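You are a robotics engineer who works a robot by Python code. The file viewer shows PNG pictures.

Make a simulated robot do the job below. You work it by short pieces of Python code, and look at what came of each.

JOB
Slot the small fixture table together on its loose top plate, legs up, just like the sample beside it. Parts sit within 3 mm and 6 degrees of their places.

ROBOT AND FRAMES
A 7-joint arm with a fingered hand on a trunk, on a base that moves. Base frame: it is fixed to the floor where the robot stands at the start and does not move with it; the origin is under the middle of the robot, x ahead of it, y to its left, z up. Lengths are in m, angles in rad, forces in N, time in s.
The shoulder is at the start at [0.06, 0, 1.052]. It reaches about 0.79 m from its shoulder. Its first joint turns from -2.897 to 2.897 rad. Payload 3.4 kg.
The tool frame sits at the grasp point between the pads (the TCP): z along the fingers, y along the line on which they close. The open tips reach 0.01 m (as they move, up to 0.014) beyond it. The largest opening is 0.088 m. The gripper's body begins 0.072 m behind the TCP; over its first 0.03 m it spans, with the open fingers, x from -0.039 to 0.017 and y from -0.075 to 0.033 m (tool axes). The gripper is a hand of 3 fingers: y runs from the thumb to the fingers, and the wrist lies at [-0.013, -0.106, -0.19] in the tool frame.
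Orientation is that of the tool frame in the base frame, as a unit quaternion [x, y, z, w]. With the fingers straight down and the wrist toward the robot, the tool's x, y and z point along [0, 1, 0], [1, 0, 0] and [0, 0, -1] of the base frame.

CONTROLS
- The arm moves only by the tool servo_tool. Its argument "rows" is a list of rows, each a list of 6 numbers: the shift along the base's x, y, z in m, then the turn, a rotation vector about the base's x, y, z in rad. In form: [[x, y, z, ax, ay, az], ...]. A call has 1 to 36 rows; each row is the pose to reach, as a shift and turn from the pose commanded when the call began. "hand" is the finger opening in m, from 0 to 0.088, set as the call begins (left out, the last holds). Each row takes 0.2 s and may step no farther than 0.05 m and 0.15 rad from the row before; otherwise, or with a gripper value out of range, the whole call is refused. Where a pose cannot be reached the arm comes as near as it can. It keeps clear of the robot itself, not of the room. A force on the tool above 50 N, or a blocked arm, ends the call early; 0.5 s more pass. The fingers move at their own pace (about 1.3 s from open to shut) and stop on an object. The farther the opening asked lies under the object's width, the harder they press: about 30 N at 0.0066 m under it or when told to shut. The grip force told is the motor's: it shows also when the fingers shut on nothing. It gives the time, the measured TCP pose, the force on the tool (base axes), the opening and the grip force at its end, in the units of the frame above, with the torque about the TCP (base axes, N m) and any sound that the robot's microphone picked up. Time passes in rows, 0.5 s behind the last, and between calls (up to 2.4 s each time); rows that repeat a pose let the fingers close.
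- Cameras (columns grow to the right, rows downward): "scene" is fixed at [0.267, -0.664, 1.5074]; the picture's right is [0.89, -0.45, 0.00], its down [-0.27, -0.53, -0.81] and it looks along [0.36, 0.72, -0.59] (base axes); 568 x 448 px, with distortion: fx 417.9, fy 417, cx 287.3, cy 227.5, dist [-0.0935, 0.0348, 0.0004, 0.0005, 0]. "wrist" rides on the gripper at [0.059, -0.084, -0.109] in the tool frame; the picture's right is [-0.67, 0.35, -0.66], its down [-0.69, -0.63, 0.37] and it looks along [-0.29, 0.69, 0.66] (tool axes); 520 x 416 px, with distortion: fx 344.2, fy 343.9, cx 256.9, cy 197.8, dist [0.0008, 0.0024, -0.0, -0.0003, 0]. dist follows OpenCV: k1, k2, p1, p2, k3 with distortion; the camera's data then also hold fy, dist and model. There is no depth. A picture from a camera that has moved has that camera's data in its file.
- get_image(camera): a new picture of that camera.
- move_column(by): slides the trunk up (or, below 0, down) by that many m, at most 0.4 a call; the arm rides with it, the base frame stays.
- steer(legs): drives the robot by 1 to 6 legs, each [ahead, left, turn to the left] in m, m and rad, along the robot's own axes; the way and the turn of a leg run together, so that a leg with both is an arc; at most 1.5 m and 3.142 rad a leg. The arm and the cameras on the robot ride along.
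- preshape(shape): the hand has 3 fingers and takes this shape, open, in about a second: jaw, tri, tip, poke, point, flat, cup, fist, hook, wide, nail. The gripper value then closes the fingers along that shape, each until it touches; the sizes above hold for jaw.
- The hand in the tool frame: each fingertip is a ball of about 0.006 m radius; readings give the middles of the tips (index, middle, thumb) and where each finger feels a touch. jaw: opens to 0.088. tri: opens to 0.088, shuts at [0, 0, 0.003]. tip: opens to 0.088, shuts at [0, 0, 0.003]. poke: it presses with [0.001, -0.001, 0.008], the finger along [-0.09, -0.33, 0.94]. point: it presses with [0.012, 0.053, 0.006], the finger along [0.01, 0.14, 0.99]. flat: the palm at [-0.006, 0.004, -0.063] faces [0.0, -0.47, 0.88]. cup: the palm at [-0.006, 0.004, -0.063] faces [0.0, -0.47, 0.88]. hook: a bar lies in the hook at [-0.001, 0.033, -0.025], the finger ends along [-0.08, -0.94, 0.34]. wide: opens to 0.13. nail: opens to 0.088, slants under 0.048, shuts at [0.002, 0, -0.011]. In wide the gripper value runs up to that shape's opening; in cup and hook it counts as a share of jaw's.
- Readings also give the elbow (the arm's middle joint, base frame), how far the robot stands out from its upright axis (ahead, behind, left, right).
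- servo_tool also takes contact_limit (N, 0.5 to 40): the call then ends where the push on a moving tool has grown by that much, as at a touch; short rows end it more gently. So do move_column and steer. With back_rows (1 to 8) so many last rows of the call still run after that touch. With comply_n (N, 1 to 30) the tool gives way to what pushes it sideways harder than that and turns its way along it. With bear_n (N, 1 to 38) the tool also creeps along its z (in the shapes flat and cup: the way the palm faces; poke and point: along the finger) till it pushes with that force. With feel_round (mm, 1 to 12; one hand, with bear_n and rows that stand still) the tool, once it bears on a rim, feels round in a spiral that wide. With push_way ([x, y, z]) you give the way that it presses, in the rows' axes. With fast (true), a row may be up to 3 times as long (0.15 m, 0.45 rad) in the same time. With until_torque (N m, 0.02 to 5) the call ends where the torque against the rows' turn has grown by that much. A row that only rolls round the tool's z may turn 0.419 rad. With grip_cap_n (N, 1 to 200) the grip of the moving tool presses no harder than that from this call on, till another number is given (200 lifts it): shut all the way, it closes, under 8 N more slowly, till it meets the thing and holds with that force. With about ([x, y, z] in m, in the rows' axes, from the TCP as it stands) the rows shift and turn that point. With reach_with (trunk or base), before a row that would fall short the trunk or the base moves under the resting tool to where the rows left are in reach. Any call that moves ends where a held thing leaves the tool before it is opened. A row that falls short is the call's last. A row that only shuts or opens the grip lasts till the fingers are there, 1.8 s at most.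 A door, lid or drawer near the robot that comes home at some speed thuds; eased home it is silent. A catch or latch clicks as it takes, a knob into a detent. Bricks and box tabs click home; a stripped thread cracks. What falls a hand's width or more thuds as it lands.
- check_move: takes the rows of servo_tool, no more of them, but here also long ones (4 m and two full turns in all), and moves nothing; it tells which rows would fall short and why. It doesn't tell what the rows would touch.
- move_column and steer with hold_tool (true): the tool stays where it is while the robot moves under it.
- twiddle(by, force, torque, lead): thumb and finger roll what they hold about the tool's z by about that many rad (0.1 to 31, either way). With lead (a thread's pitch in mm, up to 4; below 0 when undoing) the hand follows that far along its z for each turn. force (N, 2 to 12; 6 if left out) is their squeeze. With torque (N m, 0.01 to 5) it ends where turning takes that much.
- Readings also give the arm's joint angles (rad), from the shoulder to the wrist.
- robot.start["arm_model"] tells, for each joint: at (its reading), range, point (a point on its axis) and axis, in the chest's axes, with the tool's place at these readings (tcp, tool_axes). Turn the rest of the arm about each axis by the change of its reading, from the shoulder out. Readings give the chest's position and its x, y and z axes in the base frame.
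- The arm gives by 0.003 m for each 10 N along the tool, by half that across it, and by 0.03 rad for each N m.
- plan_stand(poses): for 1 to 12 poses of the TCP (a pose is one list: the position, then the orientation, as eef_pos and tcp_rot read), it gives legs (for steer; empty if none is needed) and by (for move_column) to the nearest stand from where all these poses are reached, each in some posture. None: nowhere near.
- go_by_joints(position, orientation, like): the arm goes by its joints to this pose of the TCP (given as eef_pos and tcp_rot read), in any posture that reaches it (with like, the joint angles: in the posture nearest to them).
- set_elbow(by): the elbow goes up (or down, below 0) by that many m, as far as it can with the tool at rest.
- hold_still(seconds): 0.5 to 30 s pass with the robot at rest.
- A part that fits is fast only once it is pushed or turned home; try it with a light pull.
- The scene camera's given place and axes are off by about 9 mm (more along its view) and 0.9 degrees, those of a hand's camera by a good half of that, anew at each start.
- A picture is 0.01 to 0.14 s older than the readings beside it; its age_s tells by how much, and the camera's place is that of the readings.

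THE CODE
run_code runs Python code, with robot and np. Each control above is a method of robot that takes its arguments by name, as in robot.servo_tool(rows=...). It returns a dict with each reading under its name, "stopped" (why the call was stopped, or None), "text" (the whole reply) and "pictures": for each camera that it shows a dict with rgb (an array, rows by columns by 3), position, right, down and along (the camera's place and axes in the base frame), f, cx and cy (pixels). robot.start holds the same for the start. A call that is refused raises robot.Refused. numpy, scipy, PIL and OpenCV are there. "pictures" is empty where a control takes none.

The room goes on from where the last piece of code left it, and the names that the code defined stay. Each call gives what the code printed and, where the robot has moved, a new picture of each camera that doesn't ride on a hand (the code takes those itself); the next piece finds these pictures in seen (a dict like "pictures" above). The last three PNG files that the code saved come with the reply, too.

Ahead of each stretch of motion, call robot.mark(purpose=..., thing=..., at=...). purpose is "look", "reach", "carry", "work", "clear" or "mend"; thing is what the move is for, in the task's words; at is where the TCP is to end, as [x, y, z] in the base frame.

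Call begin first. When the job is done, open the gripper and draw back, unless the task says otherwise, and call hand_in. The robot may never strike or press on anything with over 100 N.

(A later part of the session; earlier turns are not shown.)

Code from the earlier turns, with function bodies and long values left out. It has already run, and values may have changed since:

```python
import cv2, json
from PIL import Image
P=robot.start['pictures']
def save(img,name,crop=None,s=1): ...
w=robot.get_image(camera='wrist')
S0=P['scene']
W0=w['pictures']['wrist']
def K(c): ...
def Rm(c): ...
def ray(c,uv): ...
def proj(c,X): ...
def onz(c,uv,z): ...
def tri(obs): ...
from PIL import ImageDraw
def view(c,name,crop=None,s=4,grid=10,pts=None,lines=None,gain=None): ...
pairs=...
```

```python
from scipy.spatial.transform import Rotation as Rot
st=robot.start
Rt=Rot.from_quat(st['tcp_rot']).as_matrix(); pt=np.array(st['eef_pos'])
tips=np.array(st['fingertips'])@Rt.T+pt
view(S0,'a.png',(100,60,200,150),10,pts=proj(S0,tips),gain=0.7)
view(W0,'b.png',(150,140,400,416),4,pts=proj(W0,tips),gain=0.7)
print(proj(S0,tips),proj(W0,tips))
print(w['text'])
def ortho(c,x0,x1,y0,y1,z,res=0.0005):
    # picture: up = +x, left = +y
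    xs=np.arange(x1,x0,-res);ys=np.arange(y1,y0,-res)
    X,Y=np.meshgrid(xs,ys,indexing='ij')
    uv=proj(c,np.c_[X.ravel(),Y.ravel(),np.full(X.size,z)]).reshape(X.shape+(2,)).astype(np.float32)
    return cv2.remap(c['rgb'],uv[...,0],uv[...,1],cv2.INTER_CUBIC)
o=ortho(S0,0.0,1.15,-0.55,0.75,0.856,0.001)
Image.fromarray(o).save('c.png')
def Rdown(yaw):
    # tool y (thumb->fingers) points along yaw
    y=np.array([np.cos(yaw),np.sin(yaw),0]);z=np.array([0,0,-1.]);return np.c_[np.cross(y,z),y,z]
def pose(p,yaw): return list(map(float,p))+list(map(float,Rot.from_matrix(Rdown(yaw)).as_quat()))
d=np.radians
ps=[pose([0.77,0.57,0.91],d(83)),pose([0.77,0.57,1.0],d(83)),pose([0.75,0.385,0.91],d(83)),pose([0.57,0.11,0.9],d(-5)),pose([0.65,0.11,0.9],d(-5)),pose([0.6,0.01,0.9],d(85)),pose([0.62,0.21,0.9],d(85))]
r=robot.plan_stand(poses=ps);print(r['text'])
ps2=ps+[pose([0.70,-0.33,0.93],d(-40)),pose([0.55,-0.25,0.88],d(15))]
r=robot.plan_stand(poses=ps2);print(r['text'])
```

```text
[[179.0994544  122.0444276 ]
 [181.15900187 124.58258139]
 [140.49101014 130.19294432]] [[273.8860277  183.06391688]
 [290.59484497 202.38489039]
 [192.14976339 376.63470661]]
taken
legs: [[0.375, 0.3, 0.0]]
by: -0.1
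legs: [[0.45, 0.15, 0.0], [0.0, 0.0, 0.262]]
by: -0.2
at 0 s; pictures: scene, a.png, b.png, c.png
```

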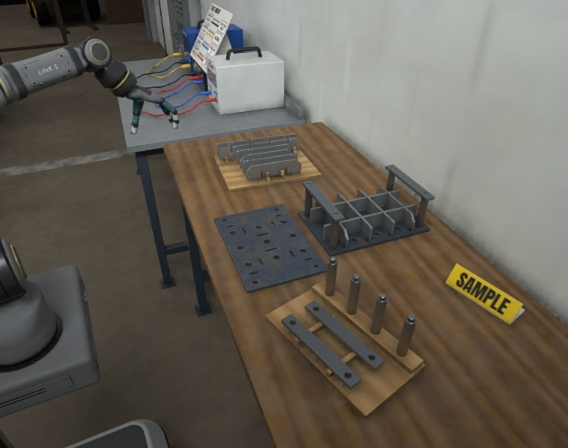

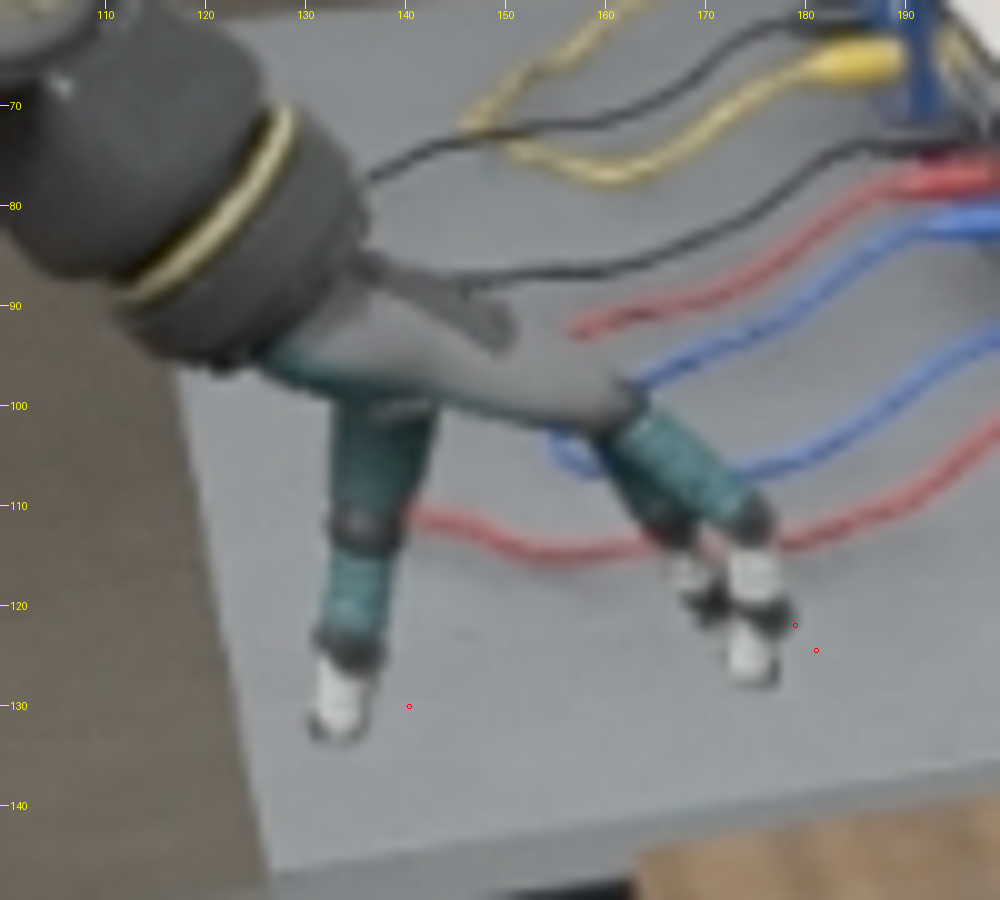

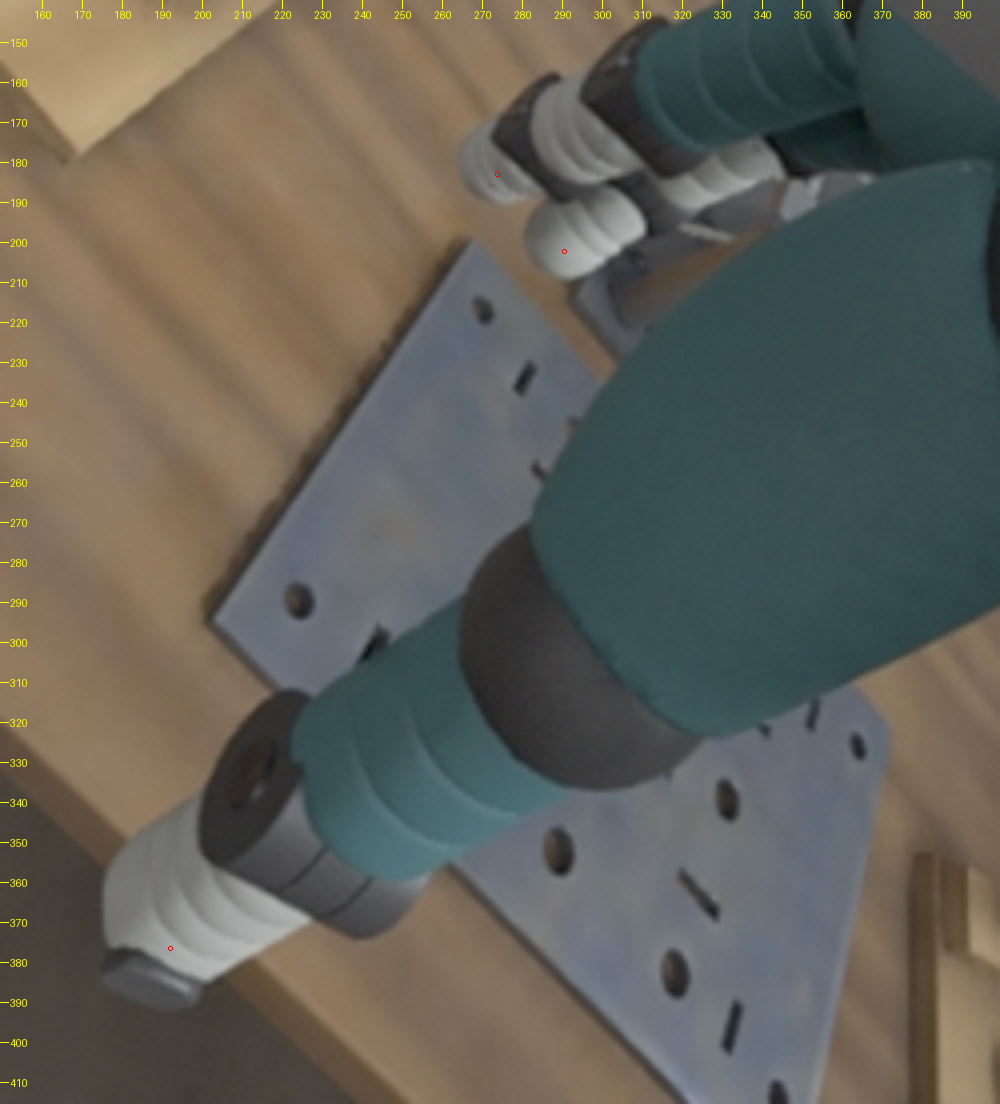

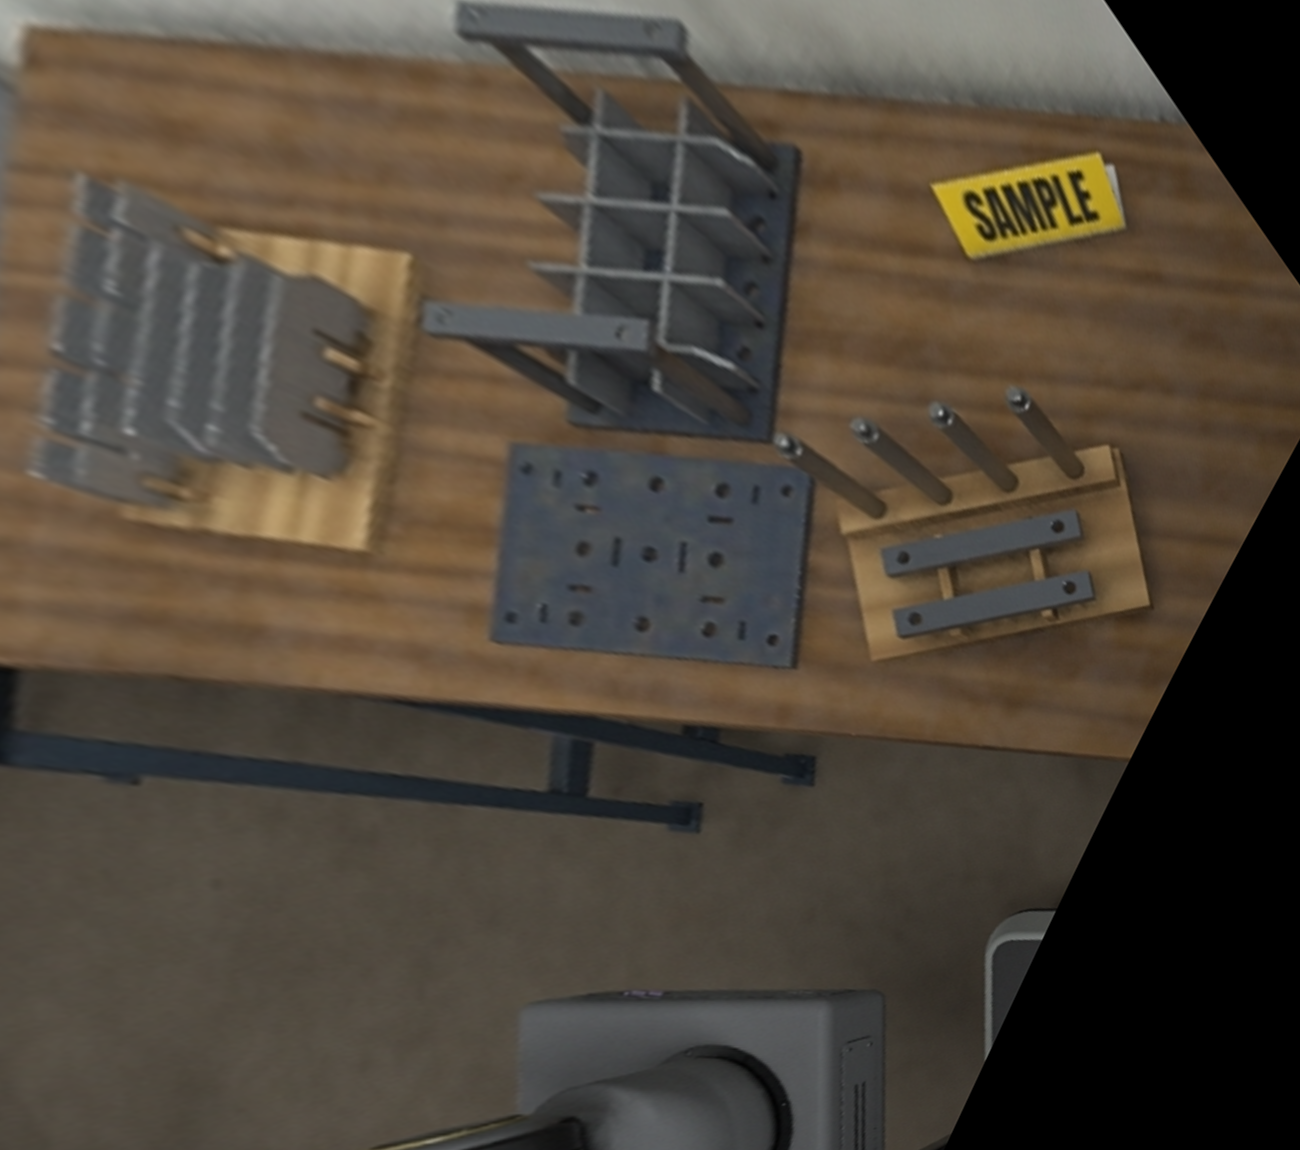

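```python
from scipy.optimize import least_squares
am=st['arm_model']
Q0=np.array(am['at']);LIM=np.array(am['range']);PT=np.array(am['point']);AX=np.array(am['axis']);AX/=np.linalg.norm(AX,axis=1,keepdims=True)
TC=np.array(am['tcp']);TA=np.array(am['tool_axes']).T
def rv(v): return cv2.Rodrigues(np.array(v,float))[0]
def fk(q,full=False):
    R=np.eye(3);t=np.zeros(3);ps=[];ax=[]
    for i in range(7):
        ps.append(R@PT[i]+t);ax.append(R@AX[i])
        Ri=rv(AX[i]*(q[i]-Q0[i]));ti=PT[i]-Ri@PT[i]
        t=R@ti+t;R=R@Ri
    if full: return R@TC+t,R@TA,np.array(ps),np.array(ax)
    return R@TC+t,R@TA
def lg(R): return cv2.Rodrigues(R)[0].ravel()
MID=LIM.mean(1);HW=(LIM[:,1]-LIM[:,0])/2
def ik(p,R,q,n=60,k=0.1):
    q=np.array(q,float)
    for it in range(n):
        pp,RR,ps,ax=fk(q,True)
        e=np.r_[p-pp,0.3*lg(R@RR.T)]
        J=np.r_[np.cross(ax,pp-ps).T,0.3*ax.T]
        Ji=J.T@np.linalg.inv(J@J.T+1e-4*np.eye(6))
        g=-((q-MID)/HW)**7*k*(it<n-10)
        dq=Ji@e+(np.eye(7)-np.linalg.pinv(J)@J)@g
        m=np.abs(dq).max()
        if m>0.3:dq*=0.3/m
        q=np.clip(q+dq,LIM[:,0],LIM[:,1])
    pp,RR=fk(q)
    return q,np.linalg.norm(np.r_[p-pp,0.3*lg(R@RR.T)]),np.min(np.minimum(q-LIM[:,0],LIM[:,1]-q))
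def tochest(p,R,b):
    Rb=rv([0,0,b[2]]);return Rb.T@(np.array(p)-np.array([b[0],b[1],b[3]])),Rb.T@R
tasks={'L2':([0.77,0.57,0.91],83),'L2up':([0.77,0.57,0.99],83),'C1':([0.76,0.385,0.91],83),'plLn':([0.57,0.11,0.90],-5),'plLf':([0.65,0.10,0.90],-5),
'plC1':([0.60,0.005,0.9],85),'plC4':([0.62,0.205,0.9],85),'leg1':([0.645,-0.13,0.94],-20),'leg4':([0.68,-0.33,0.94],-20),'bar':([0.55,-0.25,0.88],12),'plbar1':([0.6,-0.025,0.95],-95),'plbar1b':([0.6,-0.025,0.95],85),'plbar2':([0.62,0.235,0.95],-95),'plbar2b':([0.62,0.235,0.95],85)}
for b in [(0.2,0.25,0,1.052),(0.2,0.2,0,1.052),(0.22,0.15,0,1.052),(0.2,0.3,0,1.052),(0.2,0.35,0,1.052),(0.2,0.3,0,1.11),(0.15,0.35,0,1.052)]:
    print(b)
    for k,(p,y) in tasks.items():
        pc,Rc=tochest(p,Rdown(d(y)),b)
        q,e,m=ik(pc,Rc,Q0)
        print('  ',k,np.round(q,2),round(e,4),round(m,2),np.round(fk(q,True)[2][3]+[b[0],b[1],b[3]],2))
```

```text
(0.2, 0.25, 0, 1.052)
   L2 [ 2.37 -1.28  2.04  0.78  1.67  1.36 -1.46] 0.0 0.19 [0.46 0.4  1.11]
   L2up [ 2.45 -1.21  1.98  0.58  1.66  1.48 -1.28] 0.0 0.26 [0.47 0.38 1.13]
   C1 [ 2.46 -1.12  2.01  1.26  1.61  1.56 -1.94] 0.0 0.35 [0.47 0.38 1.15]
   plLn [-0.61 -0.06 -1.21  2.5   1.23  0.27 -1.67] 0.0 0.07 [0.28 0.22 1.31]
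   plLf [ 1.14  0.27  0.69  2.2   0.57  0.16 -0.97] 0.0 0.37 [0.32 0.17 1.3 ]
   plC1 [ 0.95  0.77  0.23  1.34  0.33  1.47 -2.34] 0.0 0.54 [0.39 0.09 1.22]
   plC4 [ 1.12  0.61  0.88  1.88  0.2   1.01 -1.91] 0.0 0.69 [0.36 0.11 1.25]
   leg1 [ 0.93  0.55  0.04  1.54  0.59  0.56 -0.99] 0.0 1.02 [0.36 0.12 1.26]
   leg4 [ 1.04  1.43 -0.02  0.03  0.42  1.15 -0.76] 0.0649 0.0 [0.39 0.02 1.05]
   bar [ 1.06  1.26 -0.56  0.61  1.19  1.41 -1.7 ] 0.0 0.57 [0.37 0.02 1.11]
   plbar1 [ 2.52 -0.77  1.77  1.92  0.28  0.7   0.92] 0.0 0.34 [0.43 0.33 1.23]
   plbar1b [ 0.94  0.79  0.18  1.13  0.35  1.66 -2.32] 0.0 0.35 [0.39 0.08 1.21]
   plbar2 [ 1.75 -0.91  1.65  1.96  0.28  1.12  1.47] 0.0 0.56 [0.33 0.45 1.21]
   plbar2b [ 0.99  0.39  0.77  1.89  0.41  1.11 -1.94] 0.0 0.68 [0.35 0.16 1.28]
(0.2, 0.2, 0, 1.052)
   L2 [ 2.54 -1.44  1.97  0.24  1.73  1.31 -1.14] 0.0004 0.03 [0.49 0.32 1.07]
   L2up [ 2.48 -1.27  2.01  0.36  1.64  1.42 -1.12] 0.0138 0.2 [0.48 0.33 1.12]
   C1 [ 2.39 -1.13  2.02  1.22  1.63  1.5  -1.85] 0.0 0.34 [0.46 0.34 1.15]
   plLn [-0.6  -0.21 -1.01  2.57  0.66  0.06 -1.01] 0.0164 0.0 [0.25 0.15 1.31]
   plLf [ 1.18  0.23  0.86  2.28  0.    0.08 -0.3 ] 0.0 0.28 [0.32 0.13 1.3 ]
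   plC1 [ 0.94  0.66  0.3   1.55  0.35  1.35 -2.3 ] 0.0 0.66 [0.38 0.05 1.24]
   plC4 [ 1.3   0.9   1.29  1.96 -0.26  0.91 -1.46] 0.0 0.61 [0.35 0.01 1.21]
   leg1 [ 0.92  0.42  0.11  1.75  0.56  0.45 -0.93] 0.0 0.82 [0.35 0.09 1.28]
   leg4 [ 1.01  1.23  0.04  0.38  0.39  1.02 -0.78] 0.0244 0.34 [ 0.4  -0.02  1.11]
   bar [ 0.87  1.   -0.59  1.14  1.21  1.3  -1.9 ] 0.0 0.71 [0.4  0.01 1.17]
   plbar1 [ 2.31 -0.74  1.71  2.01  0.19  0.74  1.08] 0.0 0.55 [0.41 0.31 1.24]
   plbar1b [ 0.91  0.64  0.2   1.39  0.39  1.54 -2.3 ] 0.0 0.47 [0.38 0.06 1.24]
   plbar2 [ 1.68 -0.94  1.68  1.88  0.3   1.23  1.57] 0.0 0.53 [0.32 0.41 1.2 ]
   plbar2b [ 1.27  0.69  1.34  1.95 -0.03  0.95 -1.49] 0.0 0.62 [0.34 0.04 1.25]
(0.22, 0.15, 0, 1.052)
   L2 [ 2.4  -1.41  2.    0.35  1.69  1.26 -1.11] 0.0097 0.05 [0.49 0.3  1.08]
   L2up [ 2.52 -1.33  2.13  0.11  1.52  1.36 -0.93] 0.0223 0.07 [0.51 0.28 1.1 ]
   C1 [ 2.25 -1.1   2.02  1.29  1.62  1.43 -1.79] 0.0 0.37 [0.45 0.31 1.16]
   plLn [-0.01 -0.31 -0.23  2.57  0.3   0.06 -0.44] 0.1067 0.0 [0.23 0.14 1.31]
   plLf [ 1.17  0.09  0.99  2.42  0.02  0.03 -0.14] 0.0 0.15 [0.32 0.12 1.31]
   plC1 [ 0.87  0.49  0.25  1.8   0.45  1.25 -2.34] 0.0 0.66 [0.39 0.04 1.27]
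   plC4 [ 1.29  0.89  1.38  2.09 -0.31  0.8  -1.3 ] 0.0 0.48 [ 0.37 -0.04  1.21]
   leg1 [ 0.81  0.26  0.04  1.98  0.69  0.38 -1.01] 0.0 0.58 [0.35 0.08 1.3 ]
   leg4 [ 0.99  0.96 -0.    0.86  0.51  0.84 -0.89] 0.0 0.83 [ 0.41 -0.05  1.17]
   bar [ 0.68  0.85 -0.74  1.5   1.3   1.27 -2.07] 0.0 0.74 [ 0.43 -0.    1.2 ]
   plbar1 [ 2.03 -0.7   1.59  2.15  0.12  0.77  1.22] 0.0 0.42 [0.39 0.28 1.25]
   plbar1b [ 0.81  0.45  0.12  1.67  0.47  1.44 -2.34] 0.0 0.57 [0.38 0.05 1.27]
   plbar2 [ 1.55 -0.95  1.68  1.87  0.32  1.32  1.67] 0.0 0.52 [0.31 0.36 1.2 ]
   plbar2b [ 1.28  0.75  1.49  2.06 -0.16  0.85 -1.27] 0.0 0.5 [ 0.36 -0.01  1.24]
(0.2, 0.3, 0, 1.052)
   L2 [ 2.36 -1.21  2.04  0.97  1.66  1.41 -1.61] 0.0 0.25 [0.46 0.45 1.13]
   L2up [ 2.4  -1.12  1.98  0.84  1.62  1.52 -1.47] 0.0 0.34 [0.46 0.44 1.15]
   C1 [ 2.56 -1.12  2.    1.27  1.59  1.62 -2.02] 0.0 0.3 [0.48 0.41 1.15]
   plLn [-0.15  0.14 -0.93  2.37  1.33  0.5  -1.81] 0.0 0.19 [0.32 0.28 1.31]
   plLf [ 1.    0.32  0.41  2.09  0.79  0.28 -1.27] 0.0 0.48 [0.33 0.21 1.29]
   plC1 [ 0.97  0.93  0.19  1.06  0.31  1.61 -2.36] 0.0 0.39 [0.4  0.11 1.18]
   plC4 [ 0.98  0.58  0.59  1.77  0.33  1.13 -2.1 ] 0.0 0.79 [0.37 0.17 1.26]
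   leg1 [ 0.95  0.71 -0.02  1.29  0.61  0.68 -1.  ] 0.0 1.26 [0.37 0.14 1.23]
   leg4 [ 1.06  1.44 -0.04  0.03  0.45  1.13 -0.8 ] 0.1058 0.0 [0.39 0.07 1.05]
   bar [ 1.25  1.53 -0.57  0.03  1.22  1.51 -1.49] 0.0379 0.0 [0.33 0.05 1.03]
   plbar1 [ 2.72 -0.86  1.79  1.8   0.46  0.71  0.72] 0.0 0.15 [0.46 0.35 1.22]
   plbar1b [ 0.97  1.01  0.17  0.75  0.32  1.84 -2.31] 0.0 0.17 [0.4  0.11 1.16]
   plbar2 [ 1.85 -0.87  1.64  2.    0.27  1.03  1.37] 0.0 0.57 [0.35 0.48 1.22]
   plbar2b [ 0.95  0.42  0.6   1.8   0.41  1.21 -2.04] 0.0 0.76 [0.35 0.2  1.28]
(0.2, 0.35, 0, 1.052)
   L2 [ 2.39 -1.18  2.03  1.09  1.65  1.47 -1.74] 0.0 0.29 [0.46 0.49 1.14]
   L2up [ 2.42 -1.07  1.97  0.97  1.59  1.57 -1.6 ] 0.0 0.39 [0.46 0.48 1.16]
   C1 [ 2.67 -1.14  1.99  1.23  1.58  1.68 -2.09] 0.0 0.19 [0.49 0.43 1.15]
   plLn [ 0.13  0.27 -0.79  2.22  1.32  0.64 -1.84] 0.0 0.34 [0.35 0.31 1.3 ]
   plLf [ 0.93  0.4   0.22  1.94  0.83  0.4  -1.36] 0.0 0.62 [0.35 0.25 1.28]
   plC1 [ 0.97  1.19  0.15  0.58  0.31  1.84 -2.35] 0.0 0.17 [0.41 0.14 1.12]
   plC4 [ 0.97  0.64  0.47  1.63  0.32  1.24 -2.17] 0.0 0.76 [0.37 0.21 1.24]
   leg1 [ 0.98  0.91 -0.08  0.95  0.61  0.84 -0.98] 0.0 0.92 [0.39 0.16 1.19]
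   leg4 [ 1.08  1.45 -0.07  0.03  0.48  1.12 -0.83] 0.148 0.0 [0.38 0.12 1.05]
   bar [ 1.14  1.3  -0.53  0.52  1.19  1.36 -1.72] 0.0775 0.48 [0.35 0.11 1.09]
   plbar1 [ 2.86 -1.05  1.72  1.66  0.77  0.8   0.48] 0.0151 0.0 [0.49 0.38 1.18]
   plbar1b [ 0.96  1.31  0.01  0.2   0.45  2.01 -2.3 ] 0.0297 0.0 [0.41 0.14 1.09]
   plbar2 [ 1.98 -0.84  1.65  2.01  0.25  0.93  1.28] 0.0 0.56 [0.37 0.51 1.22]
   plbar2b [ 0.95  0.49  0.51  1.68  0.38  1.3  -2.1 ] 0.0 0.7 [0.36 0.24 1.27]
(0.2, 0.3, 0, 1.11)
   L2 [ 2.37 -1.3   2.1   0.99  1.71  1.33 -1.69] 0.0 0.17 [0.46 0.46 1.16]
   L2up [ 2.36 -1.19  2.02  0.95  1.65  1.44 -1.58] 0.0 0.28 [0.46 0.45 1.19]
   C1 [ 2.57 -1.22  2.05  1.28  1.66  1.55 -2.1 ] 0.0 0.24 [0.49 0.41 1.18]
   plLn [-1.38 -0.54 -2.11  2.38  0.01 -0.01 -0.83] 0.0 0.19 [0.26 0.15 1.33]
   plLf [ 1.3   0.6   0.75  2.09 -0.25  0.05 -0.42] 0.0 0.47 [0.33 0.14 1.31]
   plC1 [ 0.99  1.04  0.23  1.06  0.26  1.5  -2.39] 0.0 0.5 [0.4  0.1  1.21]
   plC4 [ 1.28  0.95  1.    1.78 -0.19  0.99 -1.8 ] 0.0 0.79 [0.35 0.09 1.25]
   leg1 [ 1.01  0.8   0.07  1.33  0.62  0.55 -1.08] 0.0 1.24 [0.37 0.12 1.27]
   leg4 [ 1.05  1.51 -0.04  0.07  0.46  1.05 -0.85] 0.1037 0.04 [0.39 0.07 1.09]
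   bar [ 1.15  1.49 -0.59  0.33  1.28  1.39 -1.68] 0.0379 0.3 [0.35 0.05 1.1 ]
   plbar1 [ 2.75 -1.    1.86  1.85  0.66  0.61  0.65] 0.0 0.11 [0.48 0.35 1.24]
   plbar1b [ 0.97  1.07  0.17  0.83  0.3   1.71 -2.36] 0.0 0.3 [0.4 0.1 1.2]
   plbar2 [ 1.92 -0.97  1.78  2.04  0.37  0.9   1.39] 0.0 0.5 [0.37 0.49 1.25]
   plbar2b [ 1.08  0.62  0.77  1.84  0.23  1.04 -1.99] 0.0 0.72 [0.36 0.16 1.31]
(0.15, 0.35, 0, 1.052)
   L2 [ 2.73 -1.39  2.01  0.43  1.74  1.48 -1.45] 0.0 0.08 [0.46 0.42 1.09]
   L2up [ 2.86 -1.33  1.97  0.09  1.77  1.56 -1.22] 0.026 0.0 [0.47 0.39 1.1 ]
   C1 [ 2.86 -1.31  1.95  0.77  1.73  1.71 -1.87] 0.0118 0.0 [0.46 0.39 1.11]
   plLn [ 0.63  0.31 -0.15  2.07  1.12  0.48 -1.62] 0.0 0.49 [0.3  0.28 1.29]
   plLf [ 1.23  0.63  0.72  1.76 -0.1   0.34 -0.55] 0.0 0.81 [0.29 0.19 1.25]
   plC1 [ 0.86  1.49  0.23  0.03  0.27  2.01 -2.2 ] 0.0229 0.0 [0.39 0.15 1.04]
   plC4 [ 1.12  0.94  0.9   1.39 -0.08  1.28 -1.85] 0.0 0.73 [0.33 0.16 1.19]
   leg1 [ 1.01  1.13  0.21  0.57  0.21  0.92 -0.7 ] 0.0 0.54 [0.35 0.14 1.13]
   leg4 [ 1.07  1.29  0.2   0.33  0.18  0.94 -0.8 ] 0.1648 0.3 [0.34 0.12 1.09]
   bar [ 1.13  1.38 -0.37  0.33  1.03  1.37 -1.57] 0.0951 0.3 [0.31 0.11 1.07]
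   plbar1 [ 2.86 -1.19  1.69  1.44  0.85  0.94  0.57] 0.0515 0.0 [0.45 0.38 1.15]
   plbar1b [ 0.92  1.2   0.13  0.43  0.33  1.89 -2.27] 0.047 0.12 [0.37 0.15 1.12]
   plbar2 [ 2.16 -0.95  1.74  1.78  0.34  1.02  1.25] 0.0 0.52 [0.36 0.51 1.2 ]
   plbar2b [ 1.08  0.78  0.88  1.44  0.06  1.31 -1.82] 0.0 0.7 [0.33 0.19 1.22]
at 0 s; pictures: none, as the robot has not moved
```

```python
view(S0,'a.png',(0,130,300,448),3.5,grid=20,gain=0.55)
print('table leg foot',onz(S0,[(203,311),(168,283)],0.0))
print('edge',onz(S0,[(164,145),(200,248),(240,362),(273,447)],0.85))
for z in (0.8,0.85,0.88): print(z,'trunk',np.round(onz(S0,[(76,266),(92,357),(0,282)],z),3).tolist())
for z in (0.25,0.3,0.35): print(z,'base',np.round(onz(S0,[(160,425),(168,447),(140,420)],z),3).tolist())
```

```text
table leg foot [[5.26374077e-01 7.47500453e-01 2.22044605e-16]
 [4.22032731e-01 1.01674302e+00 2.22044605e-16]]
edge [[ 0.49974298  0.80776429  0.85      ]
 [ 0.43848178  0.15841838  0.85      ]
 [ 0.40232051 -0.20202683  0.85      ]
 [ 0.38842688 -0.37449502  0.85      ]]
0.8 trunk [[0.137, 0.295, 0.8], [0.143, -0.023, 0.8], [-0.047, 0.318, 0.8]]
0.85 trunk [[0.146, 0.227, 0.85], [0.151, -0.068, 0.85], [-0.025, 0.249, 0.85]]
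0.88 trunk [[0.152, 0.187, 0.88], [0.157, -0.095, 0.88], [-0.011, 0.207, 0.88]]
0.25 base [[0.21, 0.11, 0.25], [0.215, 0.029, 0.25], [0.156, 0.154, 0.25]]
0.3 base [[0.212, 0.079, 0.3], [0.217, 0.002, 0.3], [0.16, 0.121, 0.3]]
0.35 base [[0.214, 0.048, 0.35], [0.219, -0.026, 0.35], [0.165, 0.089, 0.35]]
at 0 s; pictures: a.png
```

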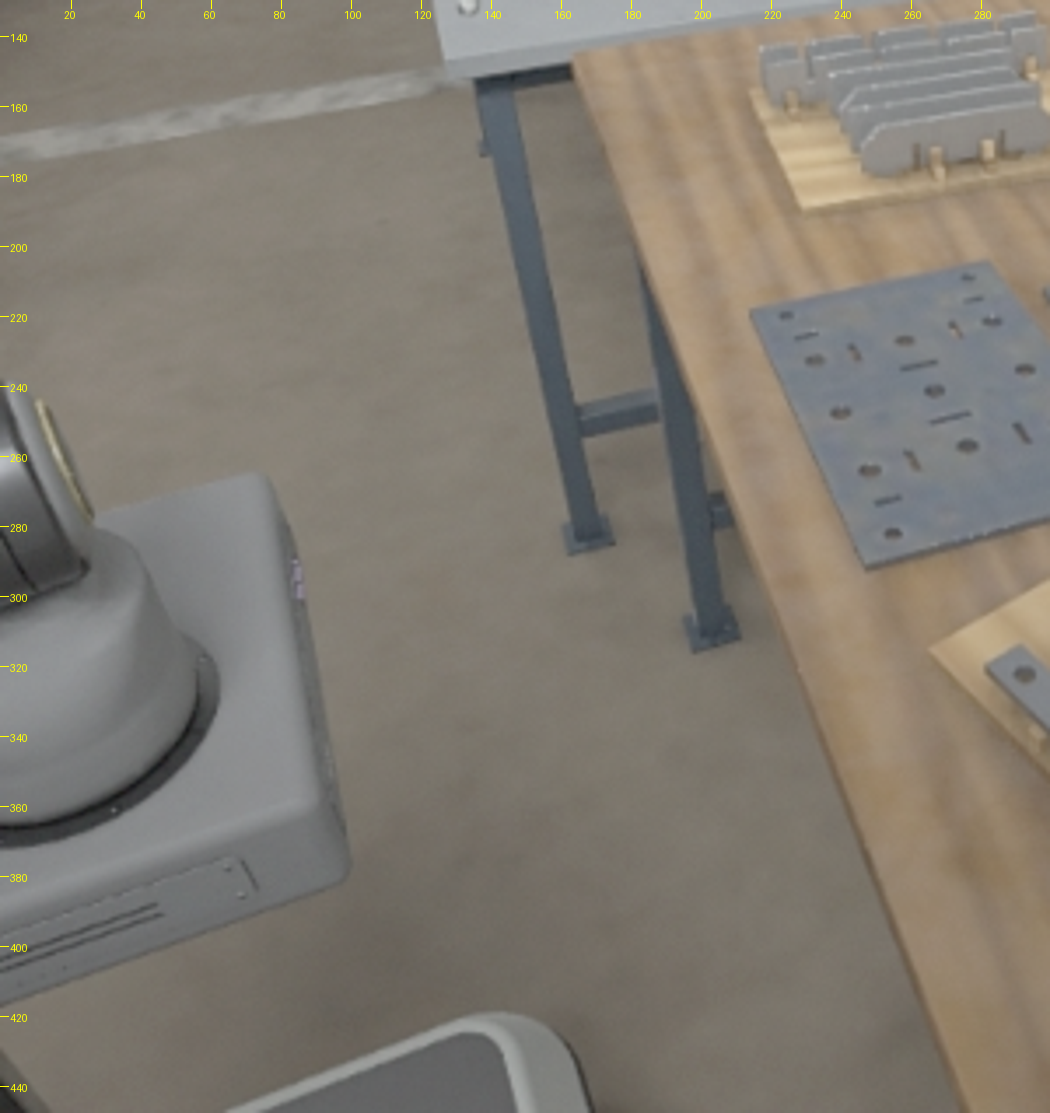

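```python
def corr(c,x):
    R=Rm(c);Rn=rv(x[:3])@R
    o=dict(c);o['right'],o['down'],o['along']=Rn;o['position']=np.array(c['position'])+R.T@np.array(x[3:6]);return o
names=list(pairs)
X0=np.array([tri([(S0,pairs[k][0]),(W0,pairs[k][1])])[0] for k in names])
def res(x):
    s=corr(S0,x[:6]);wc=corr(W0,x[6:12]);X=x[12:-1].reshape(-1,3)
    r=[(proj(s,X)-np.array([pairs[k][0] for k in names])).ravel()/0.5,(proj(wc,X)-np.array([pairs[k][1] for k in names])).ravel()/0.7]
    r.append((X[:12,2]-x[-1])/0.0003)
    r.append((proj(s,tips[[1,2]])-np.array([[174.5,125.3],[133.3,130.8]])).ravel()/0.7)
    r.append((proj(wc,tips)-np.array([[274.5,180],[291.5,199],[191,371]])).ravel()/2.5)
    r+= [x[:3]/0.009,x[3:6]/0.006,x[6:9]/0.005,x[9:12]/0.003]
    return np.concatenate(r)
sol=least_squares(res,np.r_[np.zeros(12),X0.ravel(),0.856])
print(np.round(sol.x[:12],4),sol.x[-1],sol.cost)
XS=sol.x[:6].copy();XW=sol.x[6:12].copy()
for k,X in zip(names,sol.x[12:-1].reshape(-1,3)):print(k,np.round(X,4))
S0c=corr(S0,XS)
print('edge',onz(S0c,[(164,145),(200,248),(240,362),(273,447)],0.85))
```

```text
[-0.0048 -0.0137  0.0079  0.0046 -0.0014  0.0031  0.0058  0.0029  0.0017
  0.0003  0.0008 -0.0009] 0.8548279031074696 6.0303129392654835
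pl_FL [0.532  0.2624 0.8548]
pl_FR [0.7331 0.2446 0.8548]
hFL [0.5551 0.2405 0.8549]
hFR [0.7059 0.2268 0.8549]
hNR [ 0.682  -0.0341  0.8548]
bL2 [0.548  0.1097 0.8548]
bL3 [0.5421 0.0431 0.8548]
bM3 [0.6124 0.0367 0.8549]
sL3 [0.5722 0.0403 0.8548]
sNL [0.5409 0.0096 0.8548]
sNR [ 0.6775 -0.0034  0.8548]
sFR [0.6957 0.1964 0.8548]
rackNL [0.622  0.3832 0.8587]
rackNR [0.9228 0.3418 0.8588]
rackFL [0.6562 0.6222 0.8584]
leg1 [ 0.6528 -0.1384  0.9668]
r4a [0.7041 0.5139 0.9118]
r2a [0.6906 0.4373 0.9149]
r2b [0.8692 0.4126 0.9129]
L1a [0.6564 0.5581 0.9146]
edge [[ 0.5244268   0.80455629  0.85      ]
 [ 0.45922826  0.15673653  0.85      ]
 [ 0.42082761 -0.20332341  0.85      ]
 [ 0.40586393 -0.37570829  0.85      ]]
at 0 s; pictures: none, as the robot has not moved
```

```python
def sim(way,b,q,verbose=False):
    out=[]
    p0,y0=way[0][1],way[0][2]
    for name,p,y in way[1:]:
        n=int(max(np.linalg.norm(np.array(p)-p0)/0.03,abs(y-y0)/6,1))
        worst=(0,9)
        for t in np.linspace(0,1,n+1)[1:]:
            pc,Rc=tochest(np.array(p0)*(1-t)+np.array(p)*t,Rdown(d(y0*(1-t)+y*t)),b)
            q,e,m=ik(pc,Rc,q,n=14,k=0.15)
            worst=(max(worst[0],e),min(worst[1],m))
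        out.append((name,np.round(q,2),round(worst[0],4),round(worst[1],2)))
        p0,y0=np.array(p),y
    return out
for b in [(0.25,0.30,-0.09,1.052),(0.25,0.25,-0.09,1.052),(0.24,0.33,-0.09,1.052)]:
    p0=rv([0,0,b[2]])@np.array([0.431,0.359,0])+[b[0],b[1],1.103]
    way=[('s',p0,np.degrees(b[2])),('L1up',[0.79,0.539,0.97],82),('L1',[0.79,0.539,0.90],82),('L1up',[0.79,0.539,0.98],82),('PLf up',[0.66,0.10,0.97],-5),('PLf',[0.66,0.10,0.89],-5),('up',[0.66,0.10,0.97],-5),
     ('L2up',[0.795,0.577,0.97],82),('L2',[0.795,0.577,0.90],82),('L2up',[0.795,0.577,0.98],82),('PLn up',[0.58,0.107,0.97],-5),('PLn',[0.58,0.107,0.89],-5),('up',[0.58,0.107,0.97],-5),
     ('C1up',[0.775,0.387,0.97],82),('C1',[0.775,0.387,0.90],82),('C1up',[0.775,0.387,0.97],82),('PC up',[0.61,0.0,0.97],85),('PC',[0.61,0.0,0.89],85),('PC4',[0.63,0.2,0.89],85)]
    print(b)
    for o in sim(way,b,Q0):print('  ',*o)
```

```text
(0.25, 0.3, -0.09, 1.052)
   L1up [ 2.18 -0.96  2.07  1.21  1.47  1.42 -1.65] 0.0 0.45
   L1 [ 2.16 -1.09  2.07  1.29  1.61  1.37 -1.78] 0.0 0.37
   L1up [ 2.15 -1.    1.96  1.2   1.55  1.49 -1.64] 0.0 0.42
   PLf up [ 2.31 -0.63  1.48  2.17  1.43  1.01 -1.54] 0.0 0.38
   PLf [ 2.53 -0.71  1.8   2.24  1.71  0.93 -1.8 ] 0.0 0.33
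   up [ 2.3  -0.61  1.49  2.17  1.41  0.98 -1.53] 0.0 0.35
   L2up [ 2.16 -1.05  2.02  1.08  1.55  1.43 -1.55] 0.0 0.37
   L2 [ 2.14 -1.16  2.05  1.16  1.65  1.35 -1.67] 0.0 0.31
   L2up [ 2.15 -1.07  1.96  1.07  1.59  1.47 -1.53] 0.0 0.36
   PLn up [ 1.96 -0.49  1.05  2.41  1.26  0.96 -1.66] 0.0 0.14
   PLn [ 2.13  0.12  1.37  2.49  1.16  0.36 -1.85] 0.0 0.07
   up [ 1.93 -0.46  1.03  2.41  1.23  0.93 -1.65] 0.0 0.1
   C1up [ 2.36 -0.86  2.02  1.44  1.38  1.57 -1.99] 0.0 0.17
   C1 [ 2.36 -1.    2.04  1.51  1.51  1.52 -2.11] 0.0 0.46
   C1up [ 2.33 -0.91  1.94  1.44  1.45  1.62 -2.  ] 0.0 0.38
   PC up [ 2.86 -1.07  1.79  1.36  1.19  2.01 -2.92] 0.1834 0.0
   PC [ 2.86 -1.31  1.76  1.42  1.37  2.01 -3.  ] 0.1785 0.0
   PC4 [ 2.62 -0.88  1.91  1.94  1.22  1.67 -2.77] 0.1253 0.0
(0.25, 0.25, -0.09, 1.052)
   L1up [ 2.15 -1.02  2.08  1.09  1.5   1.39 -1.53] 0.0 0.44
   L1 [ 2.13 -1.14  2.08  1.17  1.63  1.32 -1.65] 0.0 0.33
   L1up [ 2.13 -1.06  1.97  1.07  1.58  1.45 -1.51] 0.0 0.37
   PLf up [ 2.01 -0.65  1.34  2.28  1.42  0.93 -1.45] 0.0 0.28
   PLf [ 2.29 -0.59  1.74  2.36  1.71  0.77 -1.76] 0.0 0.21
   up [ 1.95 -0.52  1.33  2.28  1.32  0.82 -1.42] 0.0 0.24
   L2up [ 2.17 -1.12  2.04  0.9   1.57  1.39 -1.4 ] 0.0 0.28
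   L2 [ 2.14 -1.22  2.06  1.    1.66  1.31 -1.52] 0.0 0.25
   L2up [ 2.16 -1.13  1.97  0.88  1.61  1.42 -1.38] 0.0 0.3
   PLn up [ 1.68 -0.64  0.9   2.54  1.29  0.96 -1.56] 0.0 0.03
   PLn [ 1.79 -0.26  1.16  2.57  1.55  0.57 -1.95] 0.0374 0.0
   up [ 1.66 -0.62  0.89  2.54  1.28  0.94 -1.55] 0.0165 0.0
   C1up [ 2.26 -0.85  2.03  1.44  1.4   1.51 -1.9 ] 0.0 0.05
   C1 [ 2.26 -1.    2.05  1.5   1.54  1.46 -2.02] 0.0 0.47
   C1up [ 2.23 -0.92  1.94  1.44  1.47  1.56 -1.91] 0.0 0.44
   PC up [ 2.86 -1.02  1.77  1.49  1.16  2.01 -2.89] 0.1031 0.0
   PC [ 2.86 -1.27  1.75  1.56  1.36  2.01 -3.  ] 0.0997 0.0
   PC4 [ 2.45 -0.79  1.91  2.05  1.23  1.58 -2.68] 0.0505 0.0
(0.24, 0.33, -0.09, 1.052)
   L1up [ 2.25 -0.97  2.06  1.2   1.48  1.47 -1.7 ] 0.0 0.45
   L1 [ 2.23 -1.1   2.07  1.27  1.6   1.41 -1.82] 0.0 0.36
   L1up [ 2.22 -1.01  1.96  1.18  1.55  1.53 -1.68] 0.0 0.41
   PLf up [ 2.5  -0.72  1.58  2.05  1.48  1.1  -1.56] 0.0 0.36
   PLf [ 2.65 -0.84  1.81  2.12  1.74  1.05 -1.77] 0.0 0.21
   up [ 2.5  -0.75  1.57  2.05  1.5   1.13 -1.56] 0.0 0.29
   L2up [ 2.22 -1.06  2.    1.08  1.56  1.47 -1.6 ] 0.0 0.41
   L2 [ 2.2  -1.16  2.04  1.16  1.65  1.39 -1.72] 0.0 0.3
   L2up [ 2.21 -1.07  1.96  1.07  1.59  1.51 -1.58] 0.0 0.35
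   PLn up [ 2.21 -0.42  1.26  2.3   1.24  0.95 -1.68] 0.0 0.24
   PLn [ 2.71 -0.4   1.84  2.37  1.52  0.8  -2.  ] 0.0 0.15
   up [ 2.12 -0.32  1.21  2.3   1.16  0.86 -1.64] 0.0 0.22
   C1up [ 2.46 -0.91  2.01  1.37  1.41  1.64 -2.01] 0.0 0.28
   C1 [ 2.45 -1.05  2.03  1.44  1.52  1.57 -2.13] 0.0 0.4
   C1up [ 2.43 -0.95  1.95  1.37  1.46  1.67 -2.02] 0.0 0.33
   PC up [ 2.86 -1.1   1.8   1.26  1.22  2.01 -2.92] 0.2338 0.0
   PC [ 2.86 -1.33  1.76  1.32  1.39  2.01 -3.  ] 0.2283 0.0
   PC4 [ 2.73 -0.97  1.91  1.82  1.25  1.75 -2.78] 0.1756 0.0
at 0 s; pictures: none, as the robot has not moved
```

```python
for b in [(0.25,0.30,-0.09,1.052),(0.24,0.28,-0.09,1.052),(0.24,0.30,-0.09,1.0),(0.22,0.30,-0.09,1.052)]:
    pc,Rc=tochest([0.79,0.539,1.0],Rdown(d(82)),b)
    q,e,m=ik(pc,Rc,[-0.3,0.8,0.3,1.2,0.3,1.3,-1.5]);print(b,np.round(q,2),e,m,np.round(fk(q,True)[2][3],2))
    way=[('s',[0.79,0.539,1.0],82),('L1',[0.79,0.539,0.90],82),('L1up',[0.79,0.539,0.98],82),('PLf up',[0.66,0.10,0.97],-5),('PLf',[0.66,0.10,0.89],-5),('up',[0.66,0.10,0.97],-5),
     ('L2up',[0.795,0.577,0.97],82),('L2',[0.795,0.577,0.90],82),('L2up',[0.795,0.577,0.98],82),('PLn up',[0.58,0.107,0.97],-5),('PLn',[0.58,0.107,0.89],-5),('up',[0.58,0.107,0.97],-5),
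     ('C1up',[0.775,0.387,0.97],82),('C1',[0.775,0.387,0.90],82),('C1up',[0.775,0.387,0.97],82),('PC up',[0.61,0.0,0.97],85),('PC',[0.61,0.0,0.89],85),('PC4',[0.63,0.2,0.89],85)]
    for o in sim(way,b,q):print('  ',*o)
```

```text
(0.25, 0.3, -0.09, 1.052) [-0.2   0.68  0.28  1.16  0.46  1.06 -1.3 ] 2.607399605677454e-16 0.9429069813960356 [0.24 0.05 0.18]
   L1 [-0.18  0.81  0.31  1.29  0.49  0.85 -1.45] 0.0 1.02
   L1up [-0.19  0.7   0.29  1.2   0.46  1.02 -1.33] 0.0 0.99
   PLf up [ 0.47  0.02 -0.12  2.17  0.75  0.52 -1.18] 0.0 0.38
   PLf [ 0.53  0.22 -0.06  2.24  1.25  0.37 -1.72] 0.0 0.33
   up [ 0.44  0.02 -0.15  2.17  0.75  0.52 -1.18] 0.0 0.35
   L2up [-0.28  0.79  0.29  1.08  0.42  1.   -1.25] 0.0 0.37
   L2 [-0.26  0.88  0.31  1.16  0.44  0.85 -1.35] 0.0 1.09
   L2up [-0.28  0.78  0.29  1.07  0.42  1.02 -1.23] 0.0 0.99
   PLn up [ 0.55 -0.22 -0.2   2.41  0.75  0.59 -1.33] 0.0 0.14
   PLn [ 0.46  0.02 -0.31  2.49  1.3   0.46 -1.93] 0.0 0.07
   up [ 0.48 -0.22 -0.27  2.41  0.72  0.58 -1.31] 0.0 0.1
   C1up [ 0.01  0.55  0.1   1.44  0.65  1.15 -1.72] 0.0 0.17
   C1 [ 0.02  0.66  0.12  1.51  0.69  1.01 -1.84] 0.0 0.93
   C1up [ 0.02  0.55  0.11  1.44  0.65  1.15 -1.72] 0.0 0.86
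   PC up [ 0.87  0.71  0.06  1.18  0.39  1.73 -2.42] 0.0 0.28
   PC [ 0.91  0.83  0.12  1.26  0.34  1.55 -2.47] 0.0 0.37
   PC4 [ 0.84  0.45  0.43  1.94  0.45  1.11 -2.26] 0.0 0.55
(0.24, 0.28, -0.09, 1.052) [-0.26  0.76  0.27  1.03  0.43  1.09 -1.24] 2.2215299868541707e-16 0.9178004088633278 [0.25 0.06 0.17]
   L1 [-0.23  0.88  0.29  1.17  0.47  0.87 -1.39] 0.0 1.0
   L1up [-0.25  0.77  0.27  1.08  0.44  1.04 -1.27] 0.0 0.97
   PLf up [ 0.41  0.01 -0.11  2.18  0.71  0.48 -1.09] 0.0 0.37
   PLf [ 0.47  0.21 -0.05  2.26  1.27  0.33 -1.68] 0.0 0.31
   up [ 0.37  0.01 -0.15  2.18  0.71  0.48 -1.09] 0.0 0.34
   L2up [-0.34  0.88  0.27  0.93  0.4   1.04 -1.19] 0.0 0.37
   L2 [-0.32  0.96  0.29  1.02  0.42  0.89 -1.29] 0.0 0.96
   L2up [-0.34  0.87  0.27  0.91  0.39  1.06 -1.18] 0.0 0.88
   PLn up [ 0.49 -0.25 -0.18  2.44  0.71  0.54 -1.23] 0.0 0.12
   PLn [ 0.35 -0.   -0.34  2.52  1.35  0.4  -1.91] 0.0 0.04
   up [ 0.41 -0.25 -0.26  2.44  0.68  0.53 -1.2 ] 0.0 0.07
   C1up [-0.06  0.59  0.07  1.38  0.66  1.15 -1.68] 0.0 0.15
   C1 [-0.04  0.7   0.09  1.45  0.7   1.01 -1.8 ] 0.0 0.93
   C1up [-0.05  0.59  0.08  1.38  0.66  1.14 -1.68] 0.0 0.86
   PC up [ 0.8   0.67  0.01  1.25  0.43  1.7  -2.41] 0.0 0.31
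   PC [ 0.85  0.79  0.08  1.33  0.38  1.51 -2.47] 0.0 0.41
   PC4 [ 0.74  0.44  0.38  1.95  0.49  1.09 -2.25] 0.0 0.57
(0.24, 0.3, -0.09, 1.0) [-0.23  0.72  0.27  0.93  0.42  1.23 -1.2 ] 2.391654643720554e-16 0.7764823602174089 [0.25 0.05 0.17]
   L1 [-0.19  0.78  0.29  1.17  0.46  0.98 -1.36] 0.0 0.87
   L1up [-0.22  0.72  0.28  1.    0.43  1.17 -1.23] 0.0 0.83
   PLf up [ 0.42 -0.04 -0.14  2.05  0.56  0.64 -0.94] 0.0 0.5
   PLf [ 0.44  0.11 -0.14  2.17  0.89  0.45 -1.31] 0.0 0.4
   up [ 0.39 -0.04 -0.18  2.05  0.56  0.64 -0.94] 0.0 0.45
   L2up [-0.3   0.82  0.29  0.87  0.38  1.16 -1.15] 0.0 0.49
   L2 [-0.27  0.86  0.3   1.03  0.4   0.99 -1.26] 0.0 0.93
   L2up [-0.31  0.82  0.29  0.83  0.37  1.19 -1.14] 0.0 0.8
   PLn up [ 0.51 -0.29 -0.21  2.29  0.56  0.71 -1.07] 0.0 0.27
   PLn [ 0.41 -0.13 -0.32  2.42  0.88  0.5  -1.46] 0.0 0.14
   up [ 0.46 -0.29 -0.24  2.29  0.54  0.7  -1.06] 0.0 0.2
   C1up [-0.01  0.54  0.08  1.29  0.63  1.28 -1.62] 0.0 0.29
   C1 [ 0.01  0.61  0.1   1.41  0.65  1.13 -1.74] 0.0 0.8
   C1up [ 0.    0.54  0.1   1.29  0.62  1.28 -1.62] 0.0 0.73
   PC up [ 0.86  0.71  0.08  1.02  0.4   1.87 -2.33] 0.0 0.13
   PC [ 0.9   0.78  0.15  1.17  0.34  1.67 -2.4 ] 0.0 0.24
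   PC4 [ 0.81  0.36  0.42  1.87  0.47  1.26 -2.19] 0.0 0.43
(0.22, 0.3, -0.09, 1.052) [-0.23  0.83  0.26  0.9   0.42  1.16 -1.26] 2.618455766672135e-16 0.8444862674461058 [0.27 0.06 0.15]
   L1 [-0.2   0.94  0.28  1.06  0.45  0.94 -1.41] 0.0 0.93
   L1up [-0.22  0.84  0.26  0.95  0.43  1.11 -1.29] 0.0 0.89
   PLf up [ 0.43  0.1  -0.11  2.07  0.72  0.5  -1.09] 0.0 0.49
   PLf [ 0.54  0.29  0.    2.14  1.16  0.34 -1.58] 0.0 0.43
   up [ 0.4   0.1  -0.14  2.07  0.72  0.5  -1.1 ] 0.0 0.45
   L2up [-0.31  0.95  0.27  0.8   0.39  1.12 -1.21] 0.0 0.48
   L2 [-0.29  1.02  0.28  0.91  0.41  0.96 -1.31] 0.0 0.84
   L2up [-0.31  0.95  0.26  0.78  0.38  1.14 -1.19] 0.0 0.74
   PLn up [ 0.52 -0.14 -0.16  2.33  0.76  0.55 -1.27] 0.0 0.23
   PLn [ 0.48  0.09 -0.21  2.41  1.32  0.42 -1.87] 0.0 0.16
   up [ 0.46 -0.14 -0.22  2.33  0.75  0.54 -1.26] 0.0 0.18
   C1up [ 0.03  0.68  0.14  1.25  0.6   1.2  -1.66] 0.0 0.25
   C1 [ 0.04  0.78  0.16  1.32  0.62  1.06 -1.77] 0.0 0.88
   C1up [ 0.03  0.68  0.15  1.25  0.59  1.19 -1.66] 0.0 0.81
   PC up [ 0.86  0.81  0.14  1.03  0.37  1.76 -2.33] 0.0 0.25
   PC [ 0.89  0.91  0.19  1.12  0.31  1.58 -2.39] 0.0 0.34
   PC4 [ 0.81  0.54  0.46  1.82  0.4   1.12 -2.18] 0.0 0.52
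at 0 s; pictures: none, as the robot has not moved
```

```python
VIEWS={'W0':W0}; SC={'S0':S0}; READ={'W0':w}
def show(r,keys=('stopped','time','eef_pos','tcp_rot','force','wrist_torque','opening','grasp_force','joint angles')):
    print({k:r.get(k) for k in keys})
def snap(name,r=None):
    g=robot.get_image(camera='wrist');VIEWS[name]=g['pictures']['wrist'];READ[name]=r
    return VIEWS[name]
robot.mark(purpose='reach',thing='long rib',at=[0.79,0.539,0.90])
r=robot.steer(legs=[[0.213,0.31,-0.09]])
print(r['text'])
c=snap('W1',r);view(c,'a.png',None,2.5,grid=20,gain=0.8)
print({k:v for k,v in c.items() if k!='rgb'})
```

```text
time: 2.7
eef_pos: [0.6919, 0.6254, 1.1014]
tcp_rot: [0.738, 0.675, 0.0, 0.001]
force: [0.0, 0.1, -0.8]
wrist_torque: [0.02, -0.02, -0.01]
opening: 0.0877
grasp_force: 0.0
shape: jaw
fingertips: [[0.0055, 0.049, 0.0016], [-0.0096, 0.0501, 0.0033], [-0.0004, -0.0505, 0.001]]
joint angles: [1.395, -0.721, 1.765, 1.304, 0.377, 1.082, 0.565]
elbow: [0.3111, 0.4781, 1.2442]
trunk travel left (down, up): [-0.525, 0.065]
robot x, y, heading: [0.236, 0.3026, -0.088]
stands out: [0.492, 0.247, 0.437, 0.257]
chest position: [0.2321, 0.3056, 1.0518]
chest axes: [[0.9961, -0.0881, 0.0005], [0.0881, 0.9961, -0.0014], [-0.0003, 0.0015, 1.0]]
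{'position': array([0.6121, 0.6913, 1.2122]), 'right': array([ 0.2871, -0.6962,  0.6579]), 'down': array([-0.6868, -0.6284, -0.3653]), 'along': array([ 0.6678, -0.347 , -0.6585]), 'f': 344.2, 'cx': 256.9, 'cy': 197.8, 'fy': 343.9, 'dist': array([ 0.0008,  0.0024, -0.    , -0.0003,  0.    ]), 'model': 'radial', 'age_s': 0.034}
at 3 s; pictures: scene, a.png
```

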